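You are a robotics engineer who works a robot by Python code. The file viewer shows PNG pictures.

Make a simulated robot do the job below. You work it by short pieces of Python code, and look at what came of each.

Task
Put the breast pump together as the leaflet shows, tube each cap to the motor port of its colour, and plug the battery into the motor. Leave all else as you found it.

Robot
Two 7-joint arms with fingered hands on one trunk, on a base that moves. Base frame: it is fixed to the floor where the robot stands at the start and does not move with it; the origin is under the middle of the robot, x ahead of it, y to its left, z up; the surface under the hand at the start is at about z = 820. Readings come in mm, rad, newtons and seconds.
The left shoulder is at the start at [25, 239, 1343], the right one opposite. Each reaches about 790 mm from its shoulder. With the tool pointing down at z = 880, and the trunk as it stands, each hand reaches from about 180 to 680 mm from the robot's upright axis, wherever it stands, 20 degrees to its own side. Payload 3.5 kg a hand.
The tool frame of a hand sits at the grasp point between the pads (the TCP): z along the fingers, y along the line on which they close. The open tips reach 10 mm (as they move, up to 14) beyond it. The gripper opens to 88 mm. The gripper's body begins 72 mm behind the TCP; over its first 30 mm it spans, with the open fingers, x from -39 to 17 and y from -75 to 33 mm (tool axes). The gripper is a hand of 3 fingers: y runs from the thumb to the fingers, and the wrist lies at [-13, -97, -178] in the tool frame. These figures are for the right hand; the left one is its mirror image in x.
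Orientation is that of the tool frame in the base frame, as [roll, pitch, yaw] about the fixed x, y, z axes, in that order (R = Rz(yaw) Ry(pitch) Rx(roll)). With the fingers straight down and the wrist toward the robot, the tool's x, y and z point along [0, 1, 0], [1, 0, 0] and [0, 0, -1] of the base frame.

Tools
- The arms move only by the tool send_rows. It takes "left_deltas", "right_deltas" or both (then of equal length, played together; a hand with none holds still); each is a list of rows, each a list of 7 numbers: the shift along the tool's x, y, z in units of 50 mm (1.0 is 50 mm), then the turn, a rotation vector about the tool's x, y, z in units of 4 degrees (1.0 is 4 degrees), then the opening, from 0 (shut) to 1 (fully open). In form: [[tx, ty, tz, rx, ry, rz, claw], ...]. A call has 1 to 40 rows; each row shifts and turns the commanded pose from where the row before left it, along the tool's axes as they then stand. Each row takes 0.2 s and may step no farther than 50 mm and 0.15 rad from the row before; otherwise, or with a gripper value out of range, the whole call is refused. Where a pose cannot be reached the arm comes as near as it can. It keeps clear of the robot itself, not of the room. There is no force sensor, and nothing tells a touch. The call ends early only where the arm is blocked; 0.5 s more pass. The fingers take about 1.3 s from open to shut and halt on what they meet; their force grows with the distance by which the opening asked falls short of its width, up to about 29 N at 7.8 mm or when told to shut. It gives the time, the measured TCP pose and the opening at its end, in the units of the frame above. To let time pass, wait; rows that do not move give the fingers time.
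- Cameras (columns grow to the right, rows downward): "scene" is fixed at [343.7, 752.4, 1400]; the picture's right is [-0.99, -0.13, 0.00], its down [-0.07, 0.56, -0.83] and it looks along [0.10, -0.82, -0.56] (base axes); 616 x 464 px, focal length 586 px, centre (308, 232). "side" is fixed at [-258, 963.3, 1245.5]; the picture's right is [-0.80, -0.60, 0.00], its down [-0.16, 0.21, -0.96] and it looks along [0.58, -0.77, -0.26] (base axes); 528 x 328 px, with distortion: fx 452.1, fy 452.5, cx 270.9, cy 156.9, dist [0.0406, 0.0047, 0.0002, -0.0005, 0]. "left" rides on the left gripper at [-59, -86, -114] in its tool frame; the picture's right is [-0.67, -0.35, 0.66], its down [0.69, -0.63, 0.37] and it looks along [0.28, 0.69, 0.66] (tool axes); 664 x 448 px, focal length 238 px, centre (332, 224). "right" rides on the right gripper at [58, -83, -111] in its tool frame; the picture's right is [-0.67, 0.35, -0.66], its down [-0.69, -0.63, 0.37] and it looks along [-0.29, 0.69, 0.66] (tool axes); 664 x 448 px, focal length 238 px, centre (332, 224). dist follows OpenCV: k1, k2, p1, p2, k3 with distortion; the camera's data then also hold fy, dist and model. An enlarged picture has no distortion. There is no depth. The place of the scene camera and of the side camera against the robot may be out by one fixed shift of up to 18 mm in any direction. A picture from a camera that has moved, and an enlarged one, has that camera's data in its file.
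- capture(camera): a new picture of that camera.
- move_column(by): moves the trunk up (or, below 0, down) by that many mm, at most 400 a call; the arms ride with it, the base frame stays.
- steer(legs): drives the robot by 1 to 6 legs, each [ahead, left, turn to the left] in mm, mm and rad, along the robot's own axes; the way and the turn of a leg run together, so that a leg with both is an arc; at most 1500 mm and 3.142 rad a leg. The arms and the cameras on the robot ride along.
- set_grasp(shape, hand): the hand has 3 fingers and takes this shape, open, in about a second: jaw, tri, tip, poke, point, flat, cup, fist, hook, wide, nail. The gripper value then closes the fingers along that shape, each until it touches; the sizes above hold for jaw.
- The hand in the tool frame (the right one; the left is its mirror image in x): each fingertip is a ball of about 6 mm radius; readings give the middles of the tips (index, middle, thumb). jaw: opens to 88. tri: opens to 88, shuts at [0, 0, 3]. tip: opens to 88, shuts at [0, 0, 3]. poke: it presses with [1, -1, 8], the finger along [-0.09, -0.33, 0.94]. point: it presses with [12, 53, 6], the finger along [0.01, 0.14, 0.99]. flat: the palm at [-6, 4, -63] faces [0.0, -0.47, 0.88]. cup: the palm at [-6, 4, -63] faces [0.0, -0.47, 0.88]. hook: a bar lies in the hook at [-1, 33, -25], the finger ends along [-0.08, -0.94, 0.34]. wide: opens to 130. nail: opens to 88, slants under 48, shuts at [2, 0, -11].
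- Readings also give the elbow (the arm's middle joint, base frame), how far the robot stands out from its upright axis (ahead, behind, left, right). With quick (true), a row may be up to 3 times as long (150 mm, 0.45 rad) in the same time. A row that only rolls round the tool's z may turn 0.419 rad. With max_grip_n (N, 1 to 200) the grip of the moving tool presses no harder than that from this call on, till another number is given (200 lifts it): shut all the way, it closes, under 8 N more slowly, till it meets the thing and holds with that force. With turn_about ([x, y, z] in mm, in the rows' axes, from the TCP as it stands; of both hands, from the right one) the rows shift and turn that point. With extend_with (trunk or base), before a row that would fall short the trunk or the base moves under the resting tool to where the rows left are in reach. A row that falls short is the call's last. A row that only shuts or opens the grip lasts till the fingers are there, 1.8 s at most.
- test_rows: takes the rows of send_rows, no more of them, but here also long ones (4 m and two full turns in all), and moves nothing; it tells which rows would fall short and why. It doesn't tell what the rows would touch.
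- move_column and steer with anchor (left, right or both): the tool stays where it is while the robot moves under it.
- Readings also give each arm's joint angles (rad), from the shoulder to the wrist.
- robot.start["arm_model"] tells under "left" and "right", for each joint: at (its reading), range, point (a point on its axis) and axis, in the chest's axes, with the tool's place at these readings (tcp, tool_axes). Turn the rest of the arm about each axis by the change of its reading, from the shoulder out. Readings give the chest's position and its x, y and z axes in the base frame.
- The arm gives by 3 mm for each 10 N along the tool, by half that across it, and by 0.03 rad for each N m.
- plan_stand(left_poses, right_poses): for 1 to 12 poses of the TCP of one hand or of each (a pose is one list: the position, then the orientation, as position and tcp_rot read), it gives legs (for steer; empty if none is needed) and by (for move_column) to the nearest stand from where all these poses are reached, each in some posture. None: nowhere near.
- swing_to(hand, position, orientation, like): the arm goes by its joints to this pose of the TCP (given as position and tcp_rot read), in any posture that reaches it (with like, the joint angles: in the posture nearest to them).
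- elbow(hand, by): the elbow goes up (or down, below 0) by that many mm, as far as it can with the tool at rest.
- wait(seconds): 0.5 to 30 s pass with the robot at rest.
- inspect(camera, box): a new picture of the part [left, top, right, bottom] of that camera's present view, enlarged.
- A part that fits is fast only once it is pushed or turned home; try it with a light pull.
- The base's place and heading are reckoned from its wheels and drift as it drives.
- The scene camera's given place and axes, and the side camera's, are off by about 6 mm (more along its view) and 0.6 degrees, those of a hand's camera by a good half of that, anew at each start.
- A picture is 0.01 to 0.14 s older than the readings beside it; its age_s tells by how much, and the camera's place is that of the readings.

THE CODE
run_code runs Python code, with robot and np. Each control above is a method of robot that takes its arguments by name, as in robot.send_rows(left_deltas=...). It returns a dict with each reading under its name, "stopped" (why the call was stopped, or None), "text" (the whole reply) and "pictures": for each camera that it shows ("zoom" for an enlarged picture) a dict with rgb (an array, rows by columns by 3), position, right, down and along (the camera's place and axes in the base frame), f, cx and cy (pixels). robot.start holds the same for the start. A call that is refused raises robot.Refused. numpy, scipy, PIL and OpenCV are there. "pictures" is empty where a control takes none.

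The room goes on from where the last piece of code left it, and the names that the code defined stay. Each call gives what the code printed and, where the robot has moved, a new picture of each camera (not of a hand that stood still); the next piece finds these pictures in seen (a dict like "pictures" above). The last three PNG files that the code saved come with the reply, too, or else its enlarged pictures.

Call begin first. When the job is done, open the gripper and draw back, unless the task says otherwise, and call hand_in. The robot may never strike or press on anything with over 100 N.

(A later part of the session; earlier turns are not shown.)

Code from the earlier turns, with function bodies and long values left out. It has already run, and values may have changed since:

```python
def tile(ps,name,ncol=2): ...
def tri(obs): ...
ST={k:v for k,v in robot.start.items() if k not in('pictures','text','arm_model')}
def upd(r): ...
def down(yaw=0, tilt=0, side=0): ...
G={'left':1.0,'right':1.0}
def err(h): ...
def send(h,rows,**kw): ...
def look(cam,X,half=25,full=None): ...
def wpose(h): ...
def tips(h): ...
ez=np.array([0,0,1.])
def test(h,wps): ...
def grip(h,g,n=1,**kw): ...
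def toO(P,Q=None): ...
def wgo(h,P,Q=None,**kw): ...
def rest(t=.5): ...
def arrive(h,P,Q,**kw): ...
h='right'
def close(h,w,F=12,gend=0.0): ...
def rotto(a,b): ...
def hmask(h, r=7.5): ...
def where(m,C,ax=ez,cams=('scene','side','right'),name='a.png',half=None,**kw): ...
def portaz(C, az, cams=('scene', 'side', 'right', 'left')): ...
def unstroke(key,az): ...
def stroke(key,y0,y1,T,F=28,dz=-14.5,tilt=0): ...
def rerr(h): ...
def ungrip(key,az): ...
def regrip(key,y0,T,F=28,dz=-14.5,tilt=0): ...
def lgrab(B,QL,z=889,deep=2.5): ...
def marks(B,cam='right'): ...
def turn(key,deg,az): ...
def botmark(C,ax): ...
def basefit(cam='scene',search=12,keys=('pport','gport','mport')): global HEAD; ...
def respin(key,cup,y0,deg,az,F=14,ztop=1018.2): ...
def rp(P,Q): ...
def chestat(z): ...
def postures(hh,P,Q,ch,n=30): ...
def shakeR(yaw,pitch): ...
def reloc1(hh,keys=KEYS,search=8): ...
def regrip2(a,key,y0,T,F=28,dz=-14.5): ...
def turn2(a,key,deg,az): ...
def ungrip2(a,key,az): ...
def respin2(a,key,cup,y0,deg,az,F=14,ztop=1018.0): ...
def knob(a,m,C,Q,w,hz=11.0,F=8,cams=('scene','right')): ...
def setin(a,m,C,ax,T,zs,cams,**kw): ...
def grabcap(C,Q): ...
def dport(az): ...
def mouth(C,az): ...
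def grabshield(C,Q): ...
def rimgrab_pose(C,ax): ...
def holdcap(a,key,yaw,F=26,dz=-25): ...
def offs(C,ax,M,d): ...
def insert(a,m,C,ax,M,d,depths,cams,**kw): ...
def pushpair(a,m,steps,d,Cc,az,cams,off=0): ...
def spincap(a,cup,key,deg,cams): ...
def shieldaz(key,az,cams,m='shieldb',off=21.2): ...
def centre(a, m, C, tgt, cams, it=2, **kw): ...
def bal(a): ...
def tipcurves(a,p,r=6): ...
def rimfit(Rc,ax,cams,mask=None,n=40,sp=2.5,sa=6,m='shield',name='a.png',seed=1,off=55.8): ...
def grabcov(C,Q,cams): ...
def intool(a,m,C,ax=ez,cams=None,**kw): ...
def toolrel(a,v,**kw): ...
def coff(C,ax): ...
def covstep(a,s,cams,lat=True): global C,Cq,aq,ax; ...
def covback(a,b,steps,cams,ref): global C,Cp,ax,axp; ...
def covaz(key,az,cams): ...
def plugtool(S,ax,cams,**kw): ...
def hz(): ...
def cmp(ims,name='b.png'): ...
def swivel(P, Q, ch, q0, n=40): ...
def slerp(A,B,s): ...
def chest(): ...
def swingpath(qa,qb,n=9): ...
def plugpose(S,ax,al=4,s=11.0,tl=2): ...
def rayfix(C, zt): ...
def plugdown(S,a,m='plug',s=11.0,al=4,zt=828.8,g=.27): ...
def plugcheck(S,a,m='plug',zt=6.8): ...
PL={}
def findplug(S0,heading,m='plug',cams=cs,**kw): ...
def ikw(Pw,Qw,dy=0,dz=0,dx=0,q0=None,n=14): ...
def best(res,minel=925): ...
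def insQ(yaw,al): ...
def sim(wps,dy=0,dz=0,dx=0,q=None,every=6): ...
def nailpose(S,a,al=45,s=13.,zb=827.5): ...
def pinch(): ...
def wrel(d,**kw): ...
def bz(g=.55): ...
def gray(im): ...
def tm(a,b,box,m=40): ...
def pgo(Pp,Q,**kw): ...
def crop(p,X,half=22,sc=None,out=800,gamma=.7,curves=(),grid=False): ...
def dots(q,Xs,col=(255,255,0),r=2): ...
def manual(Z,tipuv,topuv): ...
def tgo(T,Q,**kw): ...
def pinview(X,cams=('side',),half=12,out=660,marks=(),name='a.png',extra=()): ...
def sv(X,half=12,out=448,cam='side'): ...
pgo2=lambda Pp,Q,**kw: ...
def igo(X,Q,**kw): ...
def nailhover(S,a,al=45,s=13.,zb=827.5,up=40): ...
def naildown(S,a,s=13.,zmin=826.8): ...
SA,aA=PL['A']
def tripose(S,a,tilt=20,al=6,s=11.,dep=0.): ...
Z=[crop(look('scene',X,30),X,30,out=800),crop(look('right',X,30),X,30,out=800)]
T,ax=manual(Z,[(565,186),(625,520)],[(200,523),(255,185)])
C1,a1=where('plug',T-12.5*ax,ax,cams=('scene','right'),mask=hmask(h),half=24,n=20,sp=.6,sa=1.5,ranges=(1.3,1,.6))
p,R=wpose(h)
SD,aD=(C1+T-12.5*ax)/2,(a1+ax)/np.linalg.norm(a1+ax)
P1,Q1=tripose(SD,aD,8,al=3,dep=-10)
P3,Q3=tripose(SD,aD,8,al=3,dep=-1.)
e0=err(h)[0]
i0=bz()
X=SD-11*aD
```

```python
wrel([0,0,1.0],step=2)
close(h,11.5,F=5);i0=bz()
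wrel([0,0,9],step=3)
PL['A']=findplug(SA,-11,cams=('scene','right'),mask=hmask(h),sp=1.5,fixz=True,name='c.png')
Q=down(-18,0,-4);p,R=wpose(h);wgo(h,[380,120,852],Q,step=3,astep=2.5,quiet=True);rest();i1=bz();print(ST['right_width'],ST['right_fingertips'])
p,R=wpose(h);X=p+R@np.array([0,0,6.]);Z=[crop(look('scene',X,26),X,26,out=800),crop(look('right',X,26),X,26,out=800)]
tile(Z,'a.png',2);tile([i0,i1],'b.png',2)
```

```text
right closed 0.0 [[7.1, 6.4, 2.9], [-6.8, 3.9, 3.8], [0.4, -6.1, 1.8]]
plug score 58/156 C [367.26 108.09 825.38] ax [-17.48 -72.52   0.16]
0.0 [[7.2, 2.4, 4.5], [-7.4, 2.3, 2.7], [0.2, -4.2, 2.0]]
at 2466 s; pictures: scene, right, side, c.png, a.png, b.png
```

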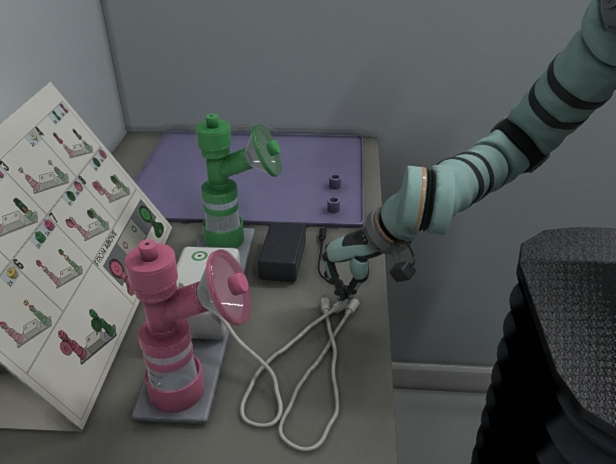

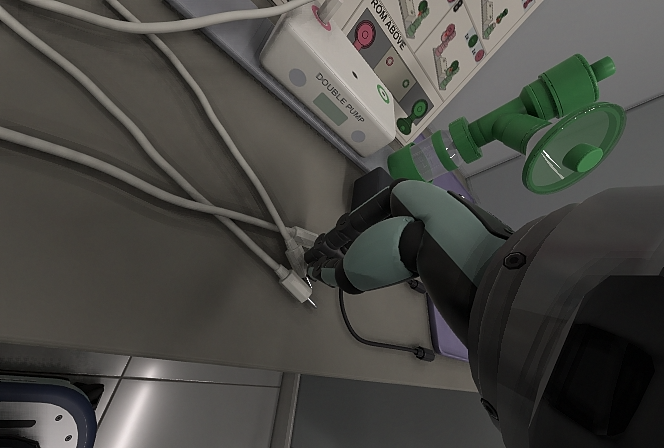

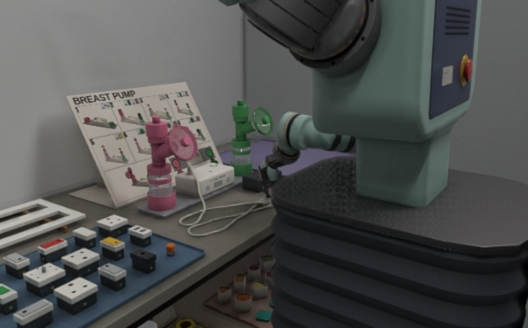

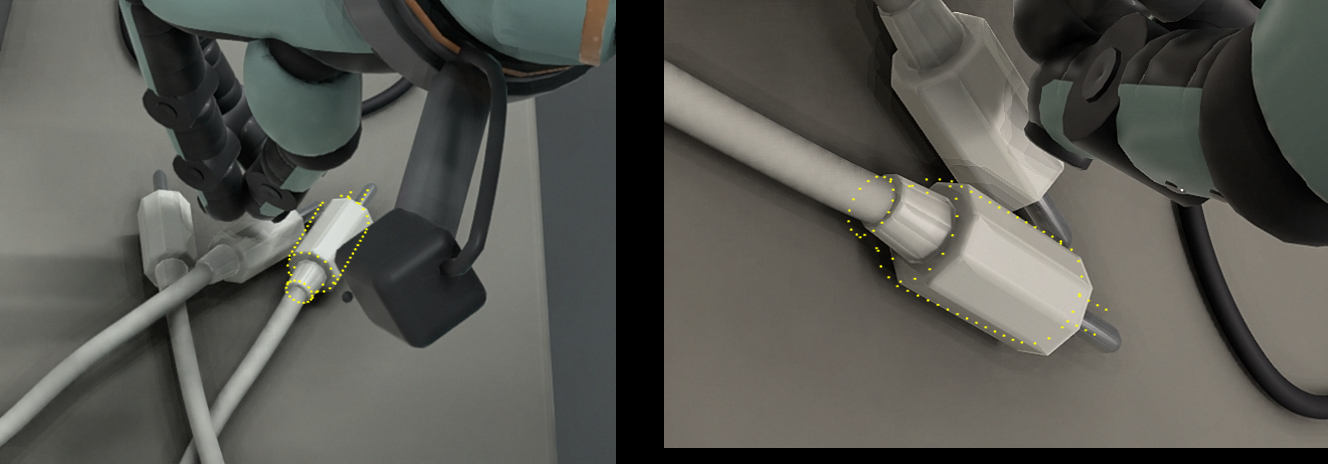

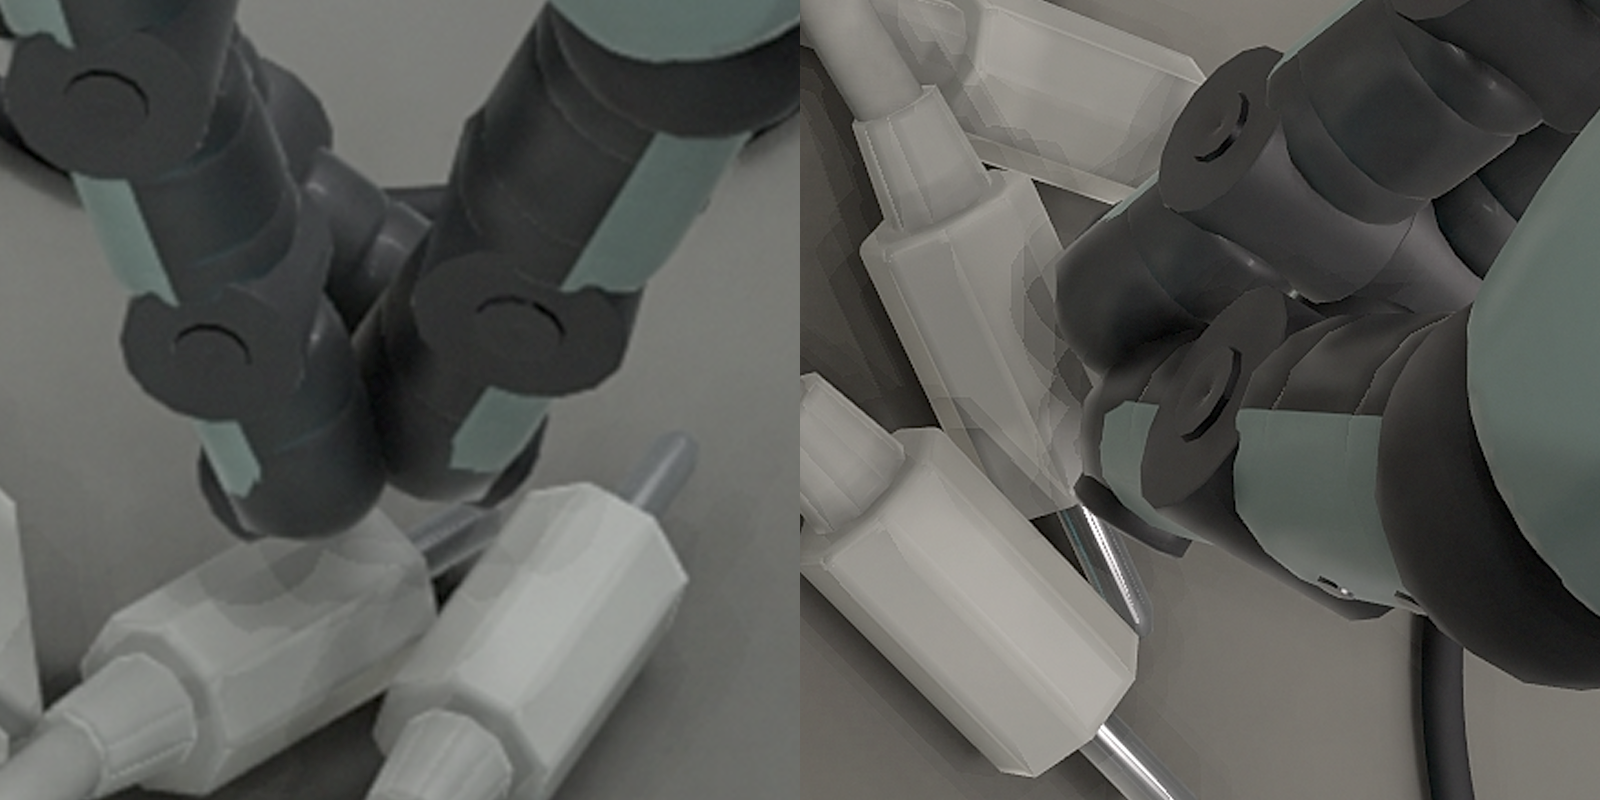

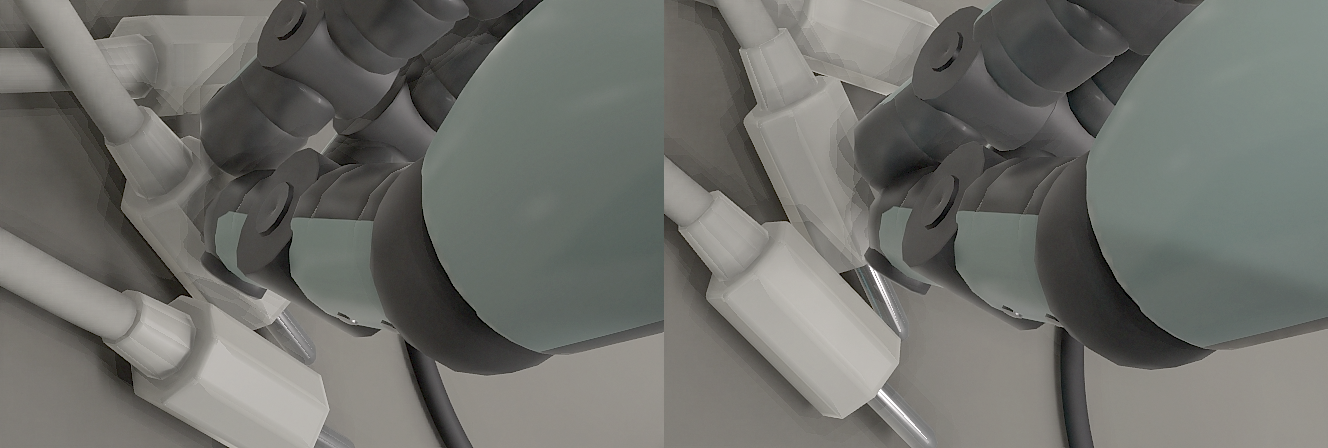

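```python
wgo(h,[400,95,900],down(-10,0,0),step=10,quiet=True);grip(h,.25,3,max_grip_n=6);rest()
X=np.array([388,125,828.]);Z=[crop(look('scene',X,45),X,45,out=900),crop(look('right',X,45),X,45,out=900)]
tile(Z,'a.png',2)
```

```text
right width 22.5 [[7.4, 16.8, 3.3], [-6.7, 16.9, 2.6], [-0.3, -16.2, 1.5]]
at 2470 s; pictures: scene, right, side, a.png
```

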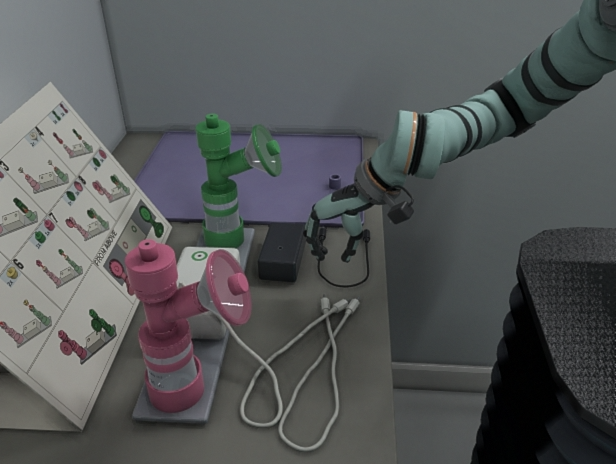

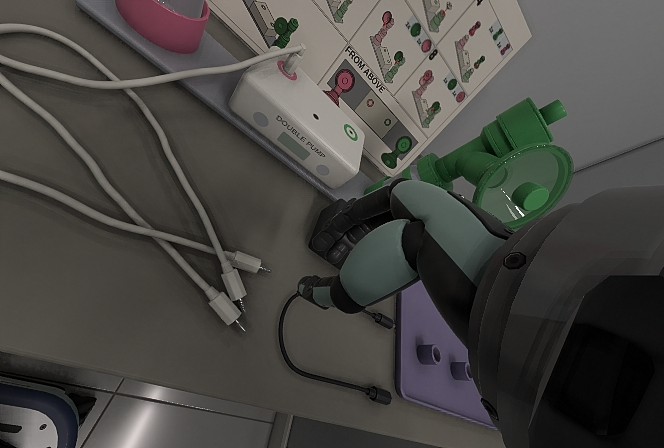

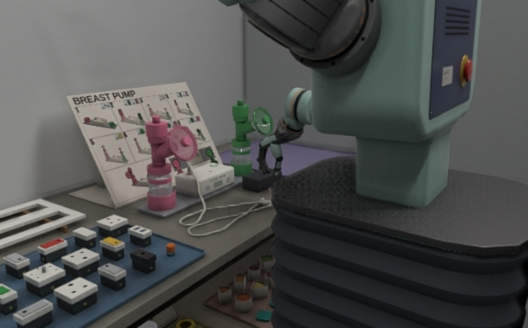

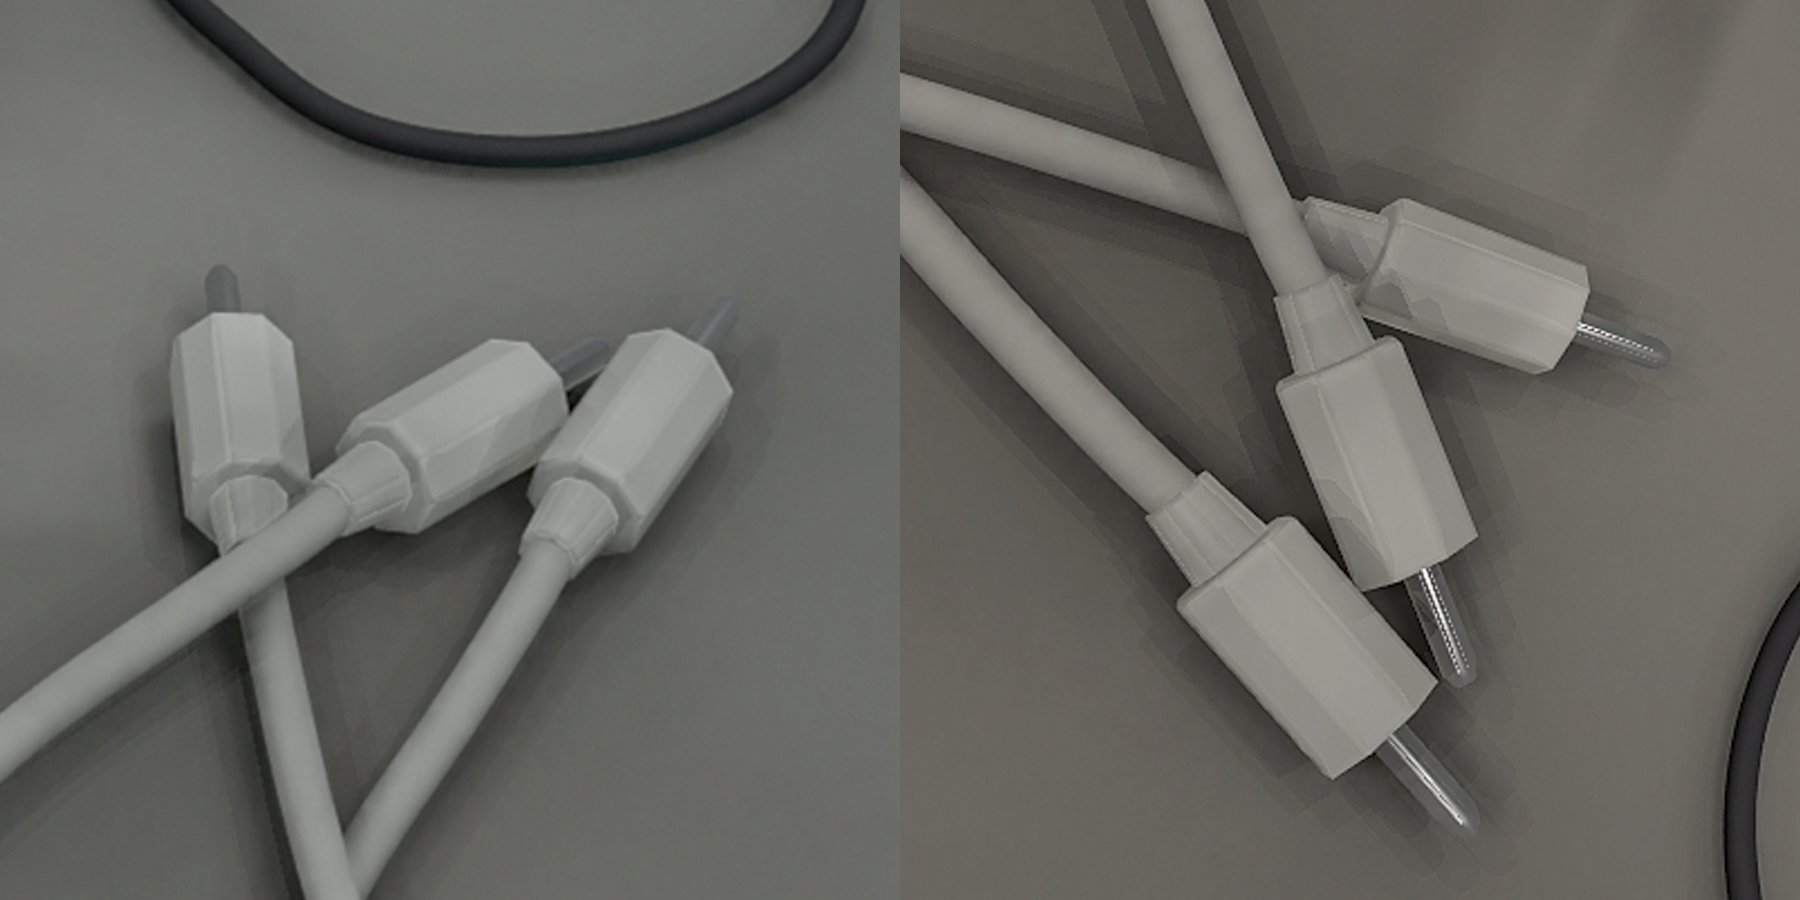

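```python
T,ax=manual(Z,[(592,354),(560,668)],[(330,512),(407,288)])
PL['D']=where('plug',T-12.5*ax,ax,cams=('scene','right'),half=24,n=20,sp=.6,sa=1.5,ranges=(1.3,1,.6),name='a.png')
T,ax=manual(Z,[(722,312),(562,818)],[(550,556),(277,495)])
PL['A']=where('plug',T-12.5*ax,ax,cams=('scene','right'),half=24,n=20,sp=.6,sa=1.5,ranges=(1.3,1,.6),name='b.png')
T,ax=manual(Z,[(222,282),(753,352)],[(254,560),(400,228)])
PL['B']=where('plug',T-12.5*ax,ax,cams=('scene','right'),half=24,n=20,sp=.6,sa=1.5,ranges=(1.3,1,.6),name='c.png')
```

```text
tip [375.33 103.52 823.53] [0.17 0.17] top [399.16 137.21 829.69] [0.34 0.34] len 41.72020810250315 tilt [-34.83 -53.85] | tool tip [  5.41 -25.62  75.96] ax [-0.89 -0.43  0.15]
plug score 88/159 C [381.88 113.2  825.49] ax [-34.89 -53.69  -8.79]
tip [362.57  97.27 825.19] [0.24 0.24] top [377.3  136.71 825.79] [0.3 0.3] len 42.10330462926068 tilt [-20.48 -69.5 ] | tool tip [ -2.88 -37.16  74.34] ax [-0.98 -0.19  0.02]
plug score 105/157 C [366.51 108.64 825.44] ax [-21.04 -68.95   0.68]
tip [413.82 100.13 826.41] [0.29 0.29] top [406.26 140.24 825.2 ] [0.23 0.23] len 40.826909973574004 tilt [ 10.67 -79.19] | tool tip [ 8.48 12.89 73.05] ax [-0.94  0.35 -0.03]
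plug score 95/162 C [411.42 111.56 825.98] ax [ 10.74 -79.22   0.97]
at 2470 s; pictures: a.png, b.png, c.png
```

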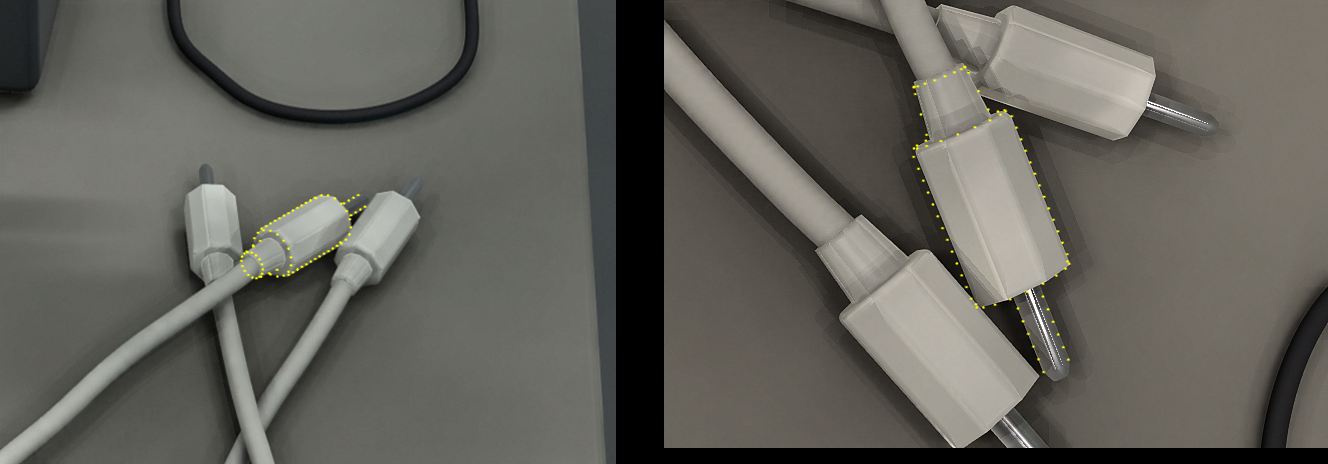

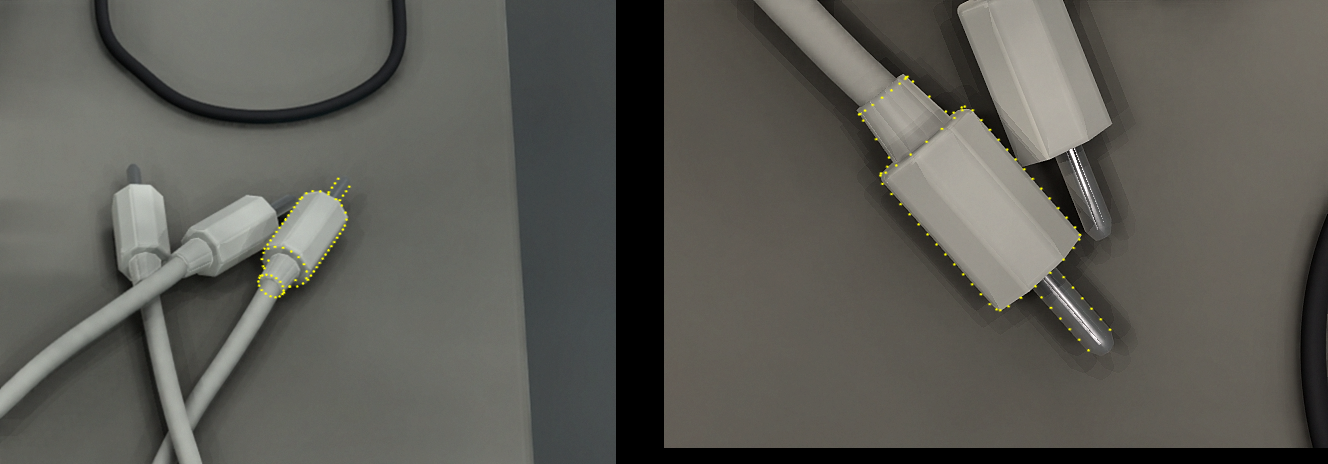

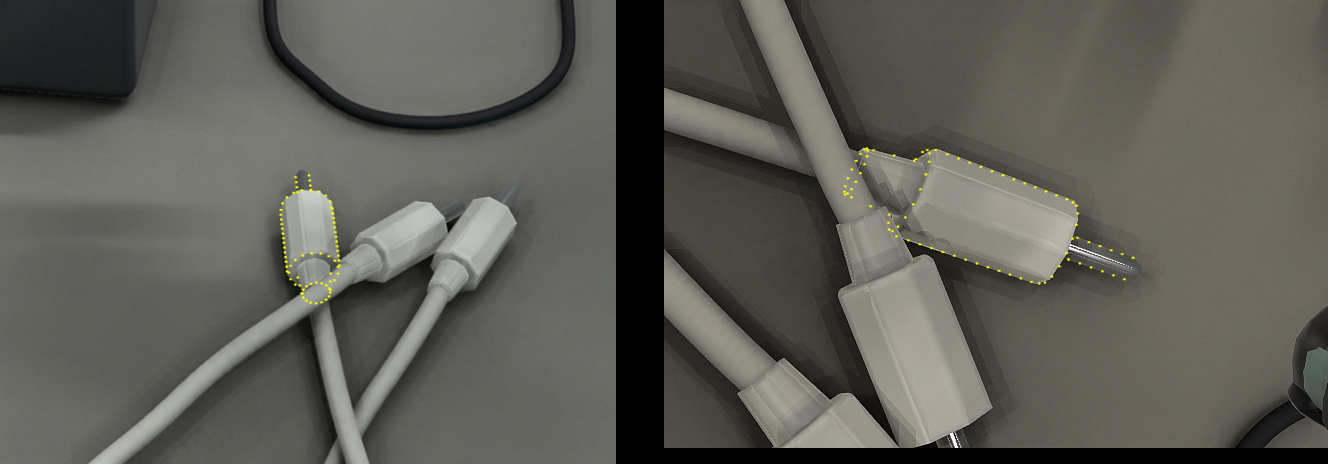

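```python
wgo(h,[400,100,915],down(-10,0,0),step=10,quiet=True)
upd(robot.set_grasp(shape='point',hand='right'));G[h]=1.0;rest();print(ST['right_fingertips'])
Qp=down(0,-8,0)
def iarr(X,Q):
    t=np.array(ST['right_fingertips'][0]);arrive(h,np.array(X,float)-Q@t,Q,step=6)
print(test(h,[toO(np.array([390,143,850])-Qp@np.array(ST['right_fingertips'][0]),Qp)]))
igo([390,143,870],Qp);iarr([390,143,843],Qp);e0=err(h)[0]
wrel([0,0,-13],step=3);print(tips(h)[0],err(h)[0]-e0);ims=[sv(X,45,out=600,cam='scene')]
wrel([-7,-4,0],step=2);wrel([-8,-5,0],step=2);print(tips(h)[0],err(h)[0]-e0);ims.append(sv(X,45,out=600,cam='scene'))
wrel([2,0,16],step=3);ims.append(sv(X,45,out=600,cam='scene'))
tile(ims,'a.png',3)
```

```text
[[11.9, 53.4, 0.2], [-7.6, -5.3, -49.0], [15.3, 25.9, -23.3]]
every row is in reach
right arrived [336.31 131.15 850.7 ] off [-0.83  0.05  0.07] [-0.    0.4   0.31] elb [127.4, -136.1, 1023.5]
[388.45 141.64 828.7 ] [-0.6 -1.7 -1. ]
[374.24 131.45 829.1 ] [ 0.19 -2.89 -0.6 ]
at 2486 s; pictures: scene, right, side, a.png
```

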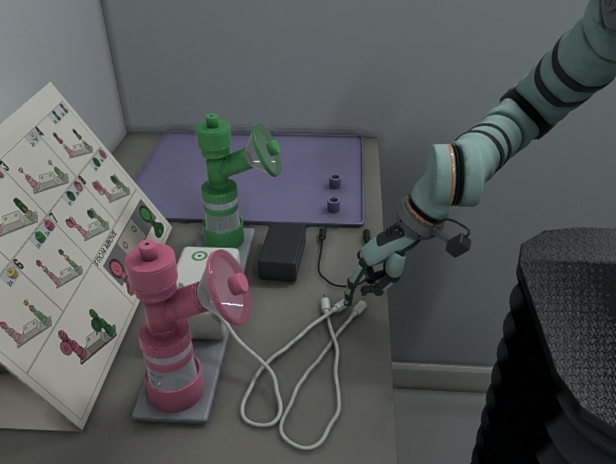

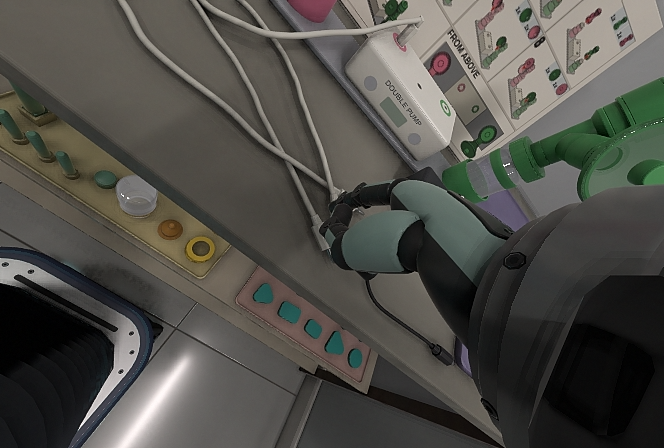

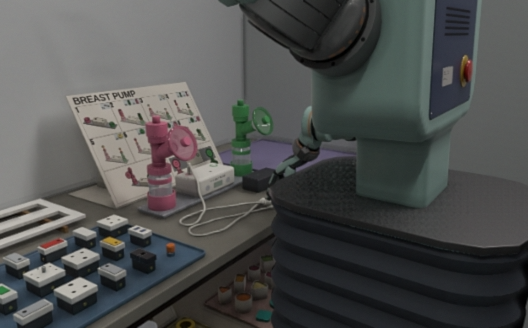

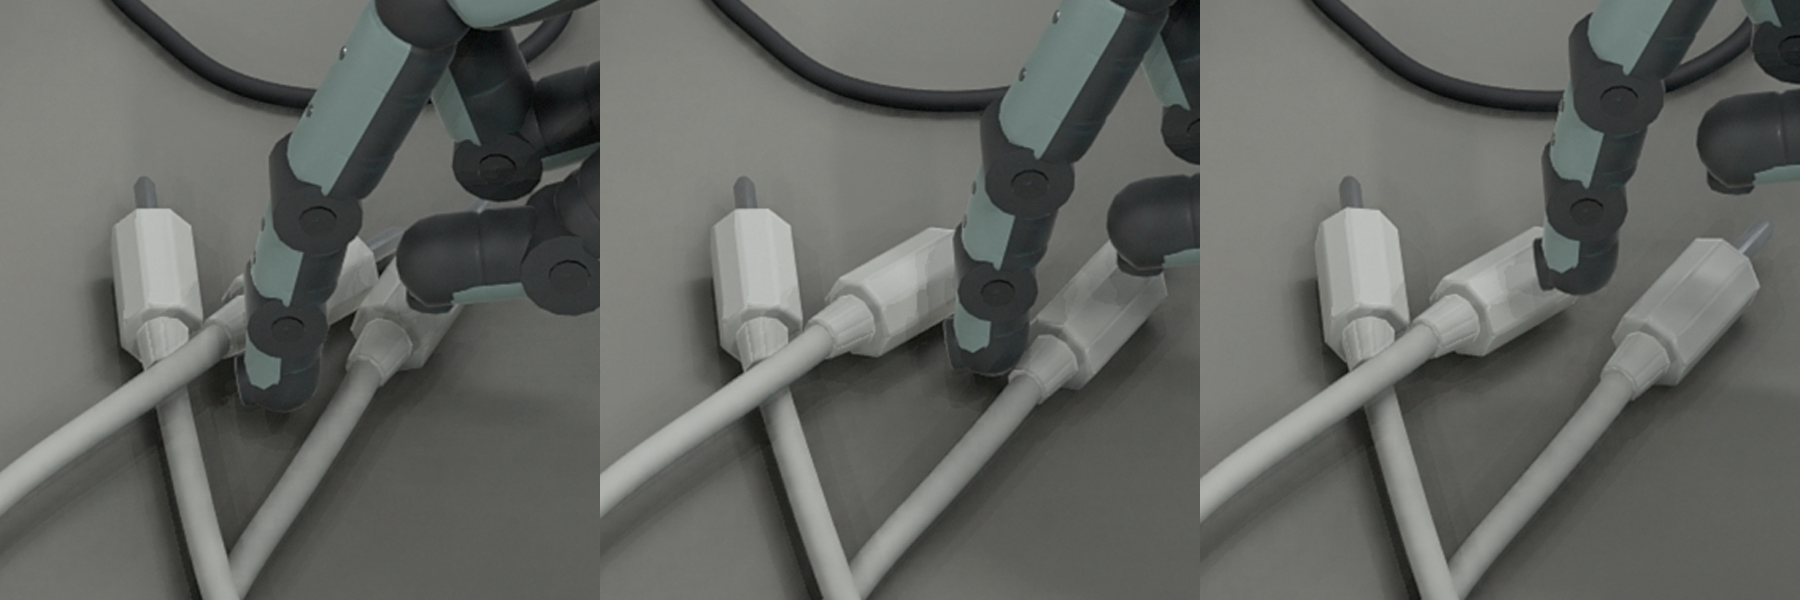

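```python
igo([396,111,845],Qp);iarr([396.5,111,842],Qp);e0=err(h)[0]
wrel([0,0,-12],step=3);print(tips(h)[0],err(h)[0]-e0);ims=[sv(X,45,out=600,cam='scene')]
wrel([9,6,0],step=1.5);print(tips(h)[0],err(h)[0]-e0);ims.append(sv(X,45,out=600,cam='scene'))
wrel([-2,-1,0],step=2);wrel([0,0,16],step=3);wrel([0,-20,55],step=12);ims.append(sv(X,45,out=600,cam='scene'))
tile(ims,'a.png',3)
upd(robot.set_grasp(shape='tri',hand='right'));G[h]=1.0;grip(h,.22,3);wgo(h,[400,95,900],down(-10,0,0),step=10,quiet=True);rest()
PL['D']=where('plug',*PL['D'],cams=('scene','right'),half=24,n=20,sp=1,sa=2,ranges=(2,1.3,1,.6),name='b.png')
```

```text
right arrived [344.99  99.74 849.2 ] off [ 1.34  0.64 -0.43] [-0.17 -0.23  0.02] elb [125.4, -158.5, 1044.0]
[395.77 112.44 830.85] [-2.1  0.8  1.1]
[406.37 117.04 830.65] [-0.5  -0.61  0.9 ]
right width 19.3 [[7.1, 15.4, 2.3], [-6.6, 17.0, 3.7], [0.5, -14.3, 2.1]]
plug score 85/159 C [383.22 114.7  826.1 ] ax [-35.89 -52.69  -8.88]
at 2504 s; pictures: scene, right, side, a.png, b.png
```

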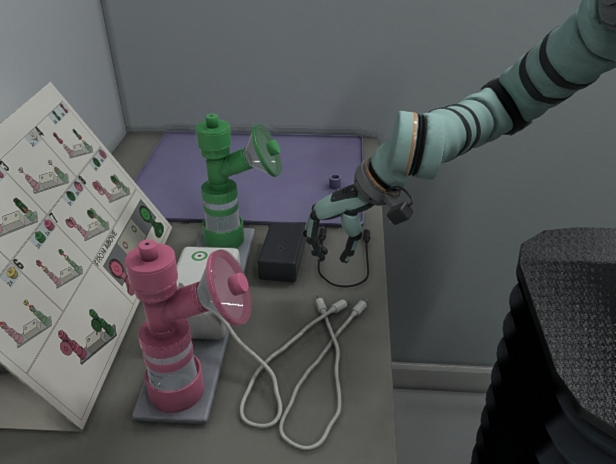

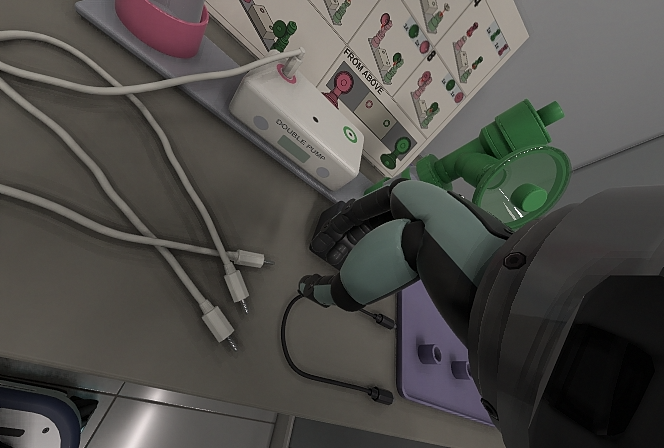

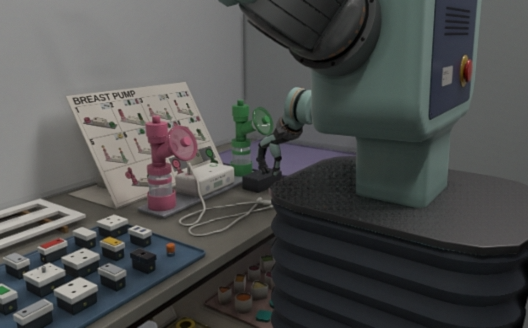

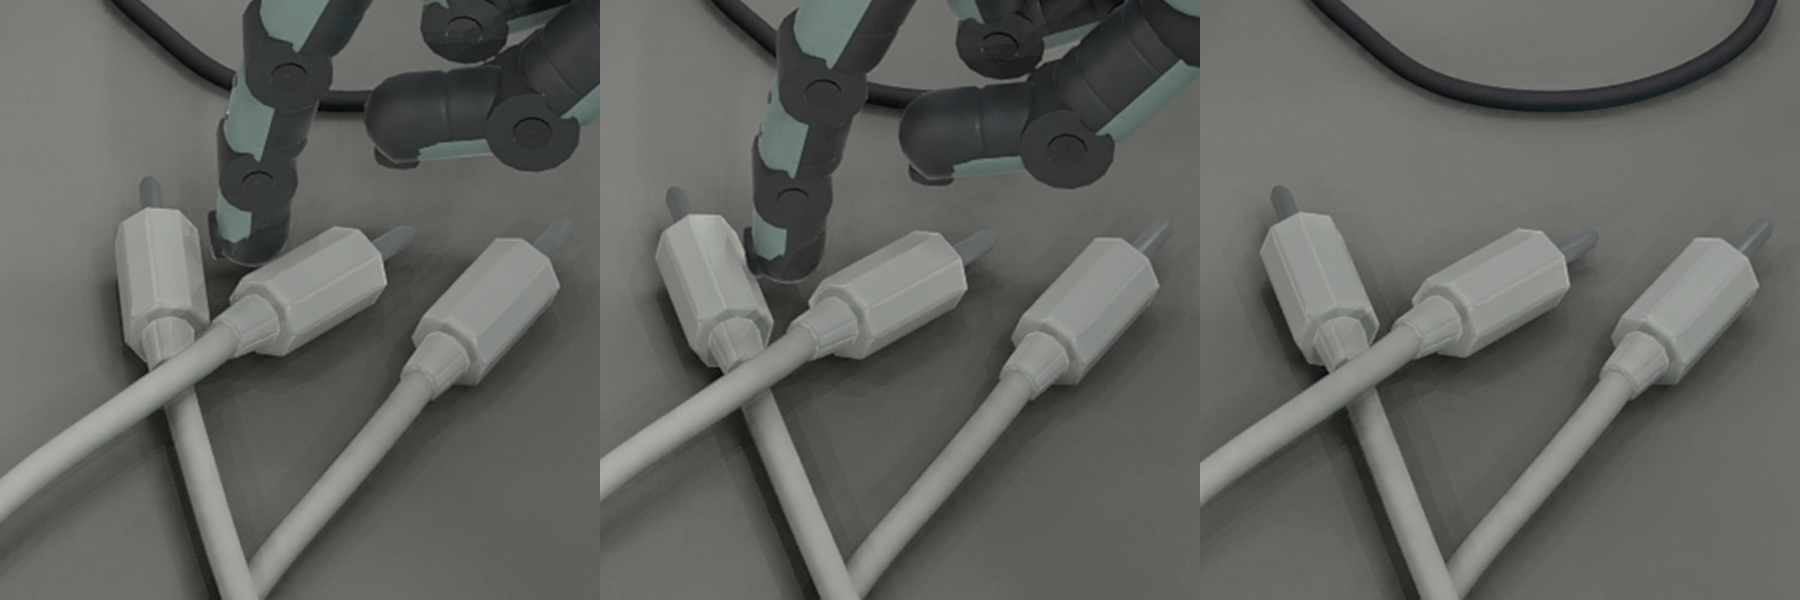

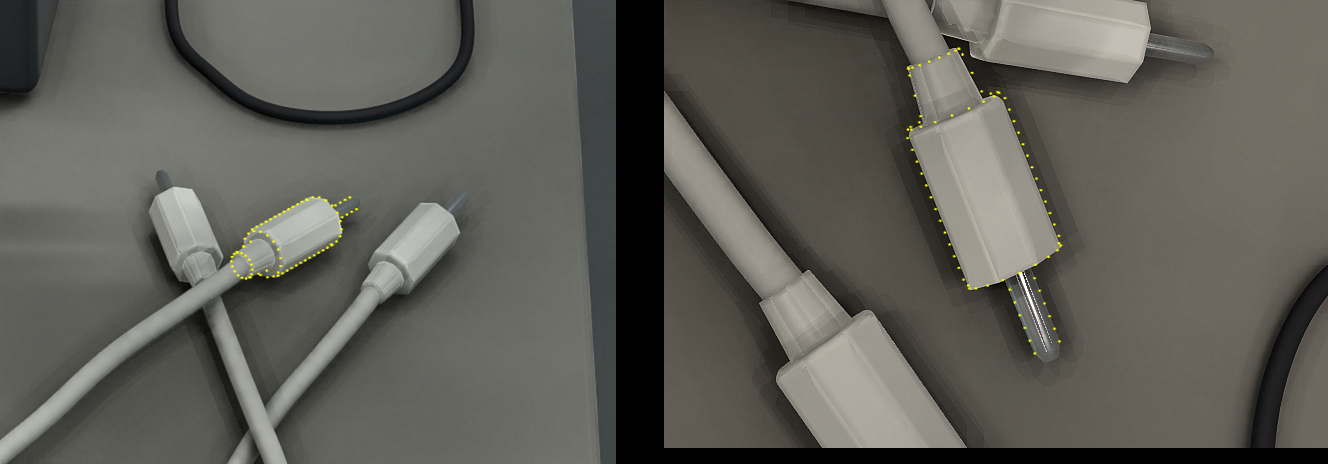

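```python
SD,aD=PL['D'];P3,Q3=tripose(SD,aD,0,al=8,s=10.7);lat=np.array([-aD[1],aD[0],0]);print(P3,Q3[:,2])
grip(h,.19,3)
wgo(h,P3+[0,0,35],Q3,step=10,quiet=True);arrive(h,P3+[0,0,14]-.5*lat,Q3,step=5);e0=err(h)[0]
X=SD-11*aD
C2,_=where('plug',SD,aD,cams=('right',),mask=hmask(h),half=24,n=16,sp=1.2,tilt=False,ranges=(2,1.3,1,.6),name='b.png');p,R=wpose(h)
print('cam',rayfix(C2,(R.T@(SD-p))[2]),'fixed',R.T@(SD-p),'want',Q3.T@(SD-P3-[0,0,14]))
tile([sv(X+[0,0,6],26,out=660,cam='scene'),sv(X+[0,0,6],26,out=660,cam='right')],'a.png',2)
```

```text
[389.1  123.19 830.75] [ 0.01  0.01 -1.  ]
right width 16.9 [[6.8, 13.6, 4.2], [-6.9, 13.9, 2.4], [0.3, -14.7, 2.3]]
right arrived [387.61 123.51 844.  ] off [-1.1   0.02 -0.75] [ 0.22 -0.35  0.09] elb [129.5, -59.3, 982.4]
plug score 38/55 C [383.09 116.3  828.16] ax [-35.89 -52.69  -8.88]
cam [-9.9   1.92 17.68] fixed [-10.09   1.63  17.68] want [-10.61   0.3   18.49]
at 2510 s; pictures: scene, right, side, b.png, a.png
```

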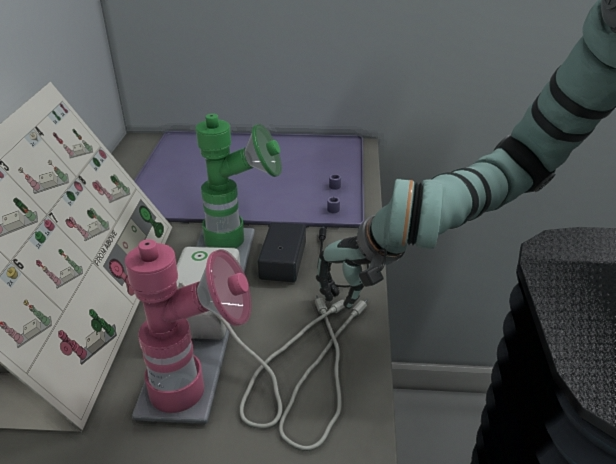

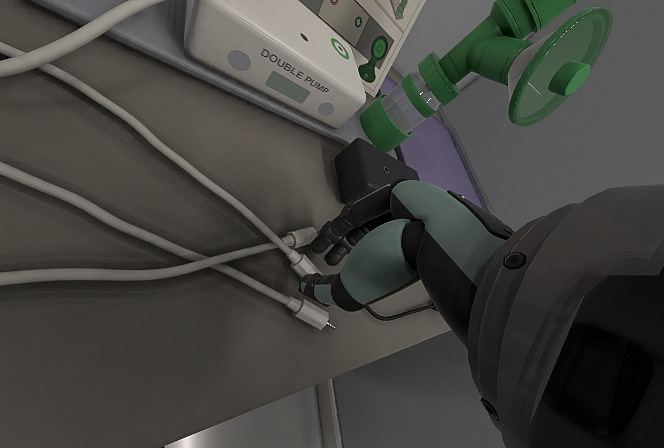

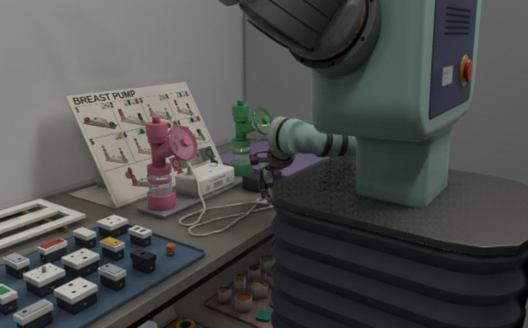

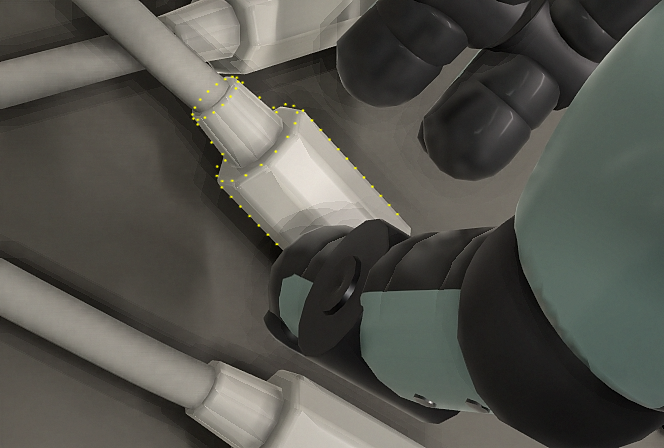

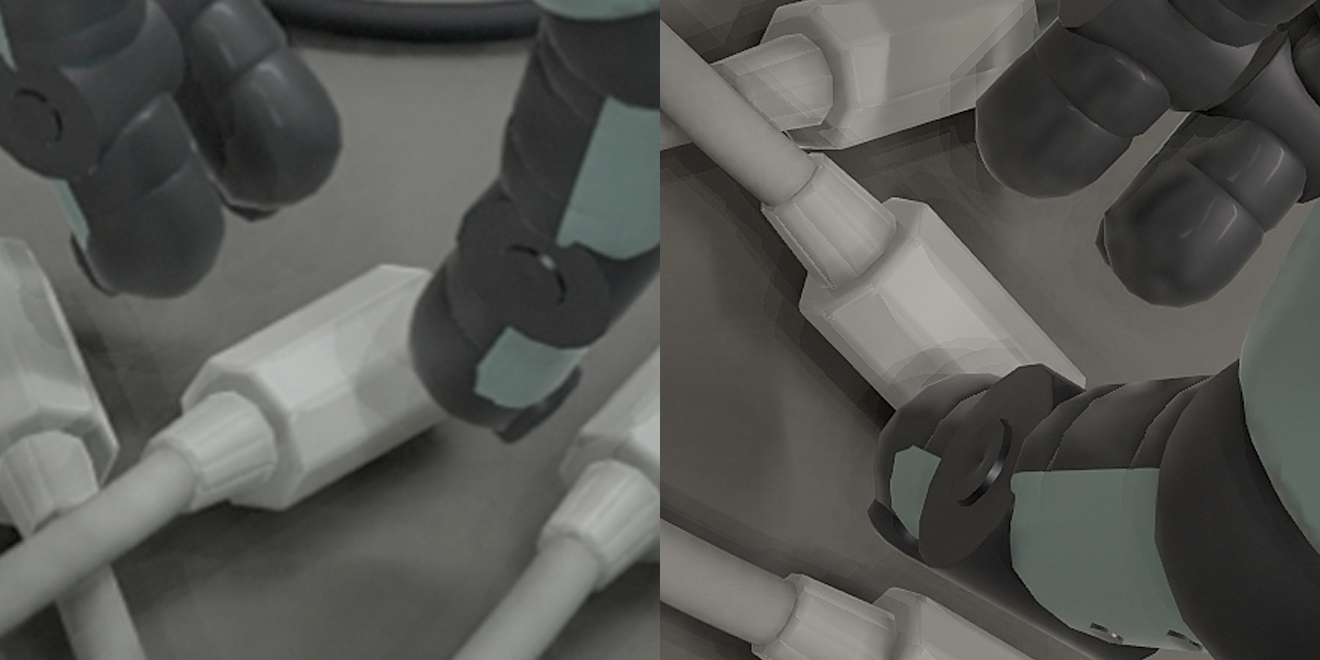

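```python
p,R=wpose(h);wrel(R@np.array([.6,1.5,0])+[0,0,-8],step=2.5)
for dz in (-2.5,-1.5,-1):
    wrel([0,0,dz],step=1.5);print(wpose(h)[0],err(h)[0]-e0,tips(h)[:,2])
tile([sv(X,26,out=660,cam='scene'),sv(X,26,out=660,cam='right')],'a.png',2)
```

```text
[389.81 122.81 834.4 ] [ 0.64 -0.3   0.88] [830.37 831.9  832.07]
[389.61 122.71 833.1 ] [ 0.44 -0.4   1.08] [829.07 830.6  830.77]
[390.11 120.91 832.5 ] [ 0.94 -2.2   1.48] [828.47 830.   830.17]
at 2516 s; pictures: scene, right, side, a.png
```

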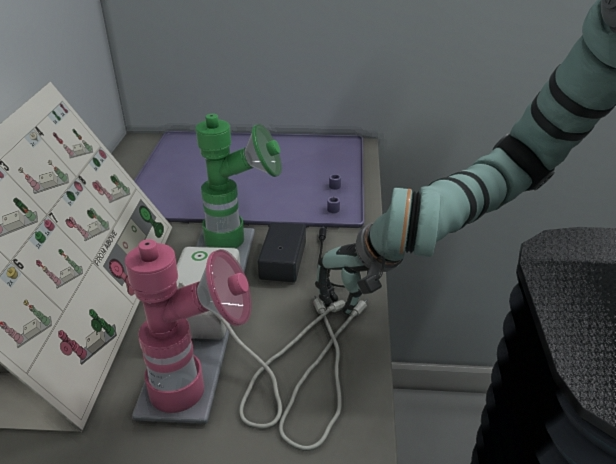

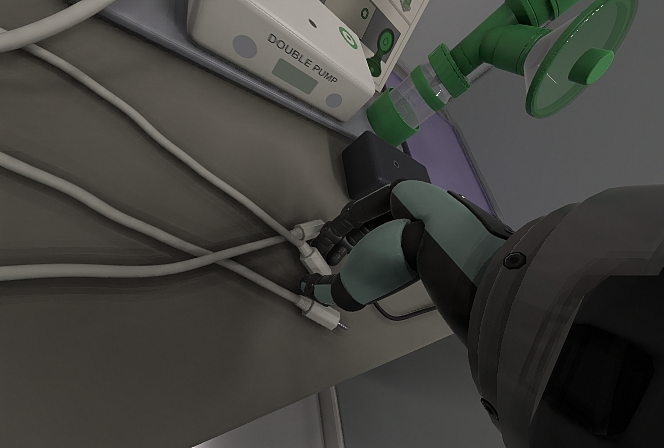

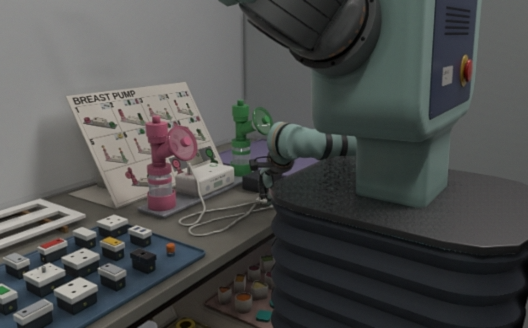

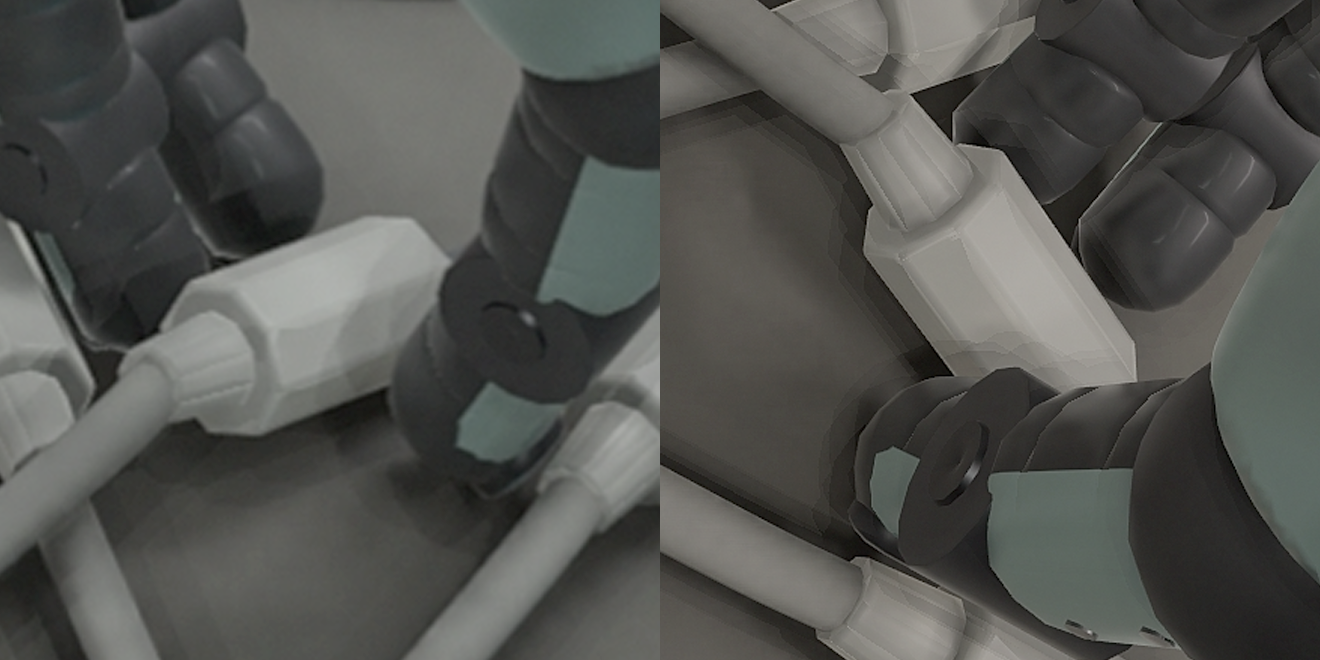

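```python
a0=rotto(aD,aD+[0,0,-.15])@aD;a0/=np.linalg.norm(a0)
C2,a2=where('plug',SD+[0,0,1],a0,cams=('scene','right'),mask=hmask(h),half=24,n=50,sp=1.2,sa=4,ranges=(2,1.3,1,.6),name='b.png');p,R=wpose(h)
print(R.T@(C2-p),R.T@a2,[R.T@(C2-s*a2-p) for s in (4,11,18)],ST['right_fingertips'])
```

```text
plug score 54/118 C [387.07 117.16 825.63] ax [-20.79 -53.61 -28.38]
[-4.96 -0.25  6.77] [-0.87  0.19  0.46] [array([-1.48, -1.  ,  4.94]), array([ 4.59, -2.33,  1.73]), array([10.67, -3.65, -1.49])] [[6.8, 13.6, 4.2], [-6.9, 13.9, 2.4], [0.3, -14.7, 2.3]]
at 2516 s; pictures: b.png
```

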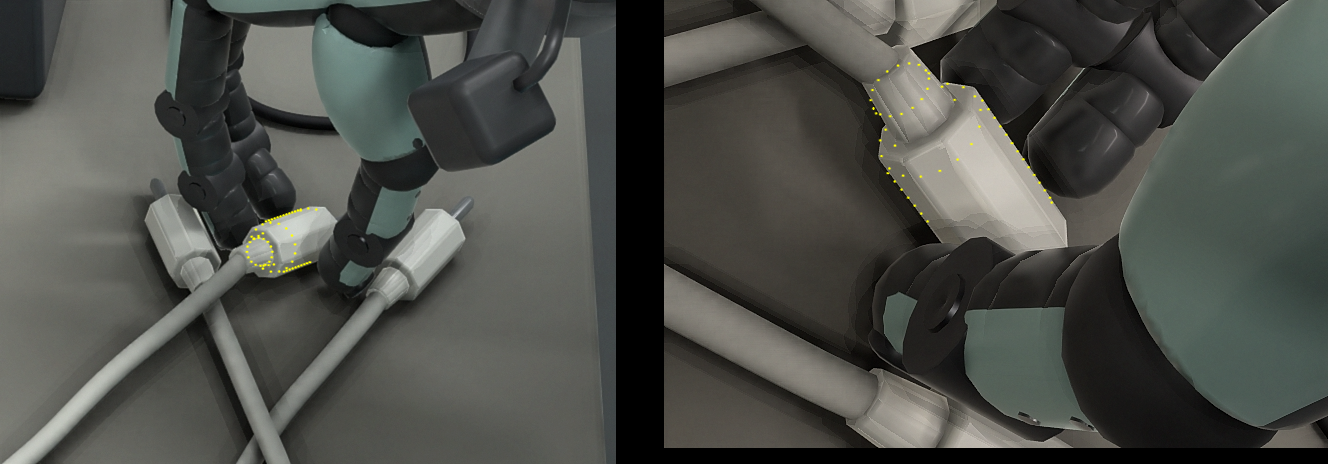

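```python
Z=[crop(look('scene',X,26),X,26,out=900),crop(look('right',X,26),X,26,out=900)]
k=900/660
U,e=tri([(Z[0],160*k,390*k),(Z[1],210*k,118*k)]);print(U,e,R.T@(U-p))
def hexc(S,a,roll=0):
    b=np.cross(a,ez);b/=np.linalg.norm(b);c=np.cross(b,a);o=[]
    V=[6.2*(np.cos(t)*b+np.sin(t)*c) for t in np.radians(np.arange(0,420,60)+roll)]
    for s in (0,22):
        for v,w in zip(V,V[1:]): o.append(S-s*a+np.linspace(v,w,6))
    o.append(np.array([S+12.5*a,S,S-22*a,S-29.5*a]));return o
a3=(SD+[0,0,.3]-U);print(np.linalg.norm(a3));a3/=np.linalg.norm(a3);S3=U+29.5*a3;print(S3,np.degrees(np.arcsin(a3)),[R.T@(S3-s*a3-p) for s in (0,4,11,18)])
tile([dots(q,hexc(S3,a3)) for q in Z],'a.png',2)
```

```text
[402.15 139.15 835.16] [0.92 0.92] [21.88 -1.09 -2.23]
32.139787486417745
[384.77 116.71 827.12] [-36.1  -49.53 -15.81] [array([-6.65, -1.83,  5.24]), array([-2.78, -1.73,  4.23]), array([ 3.99, -1.55,  2.46]), array([10.76, -1.38,  0.69])]
at 2516 s; pictures: a.png
```

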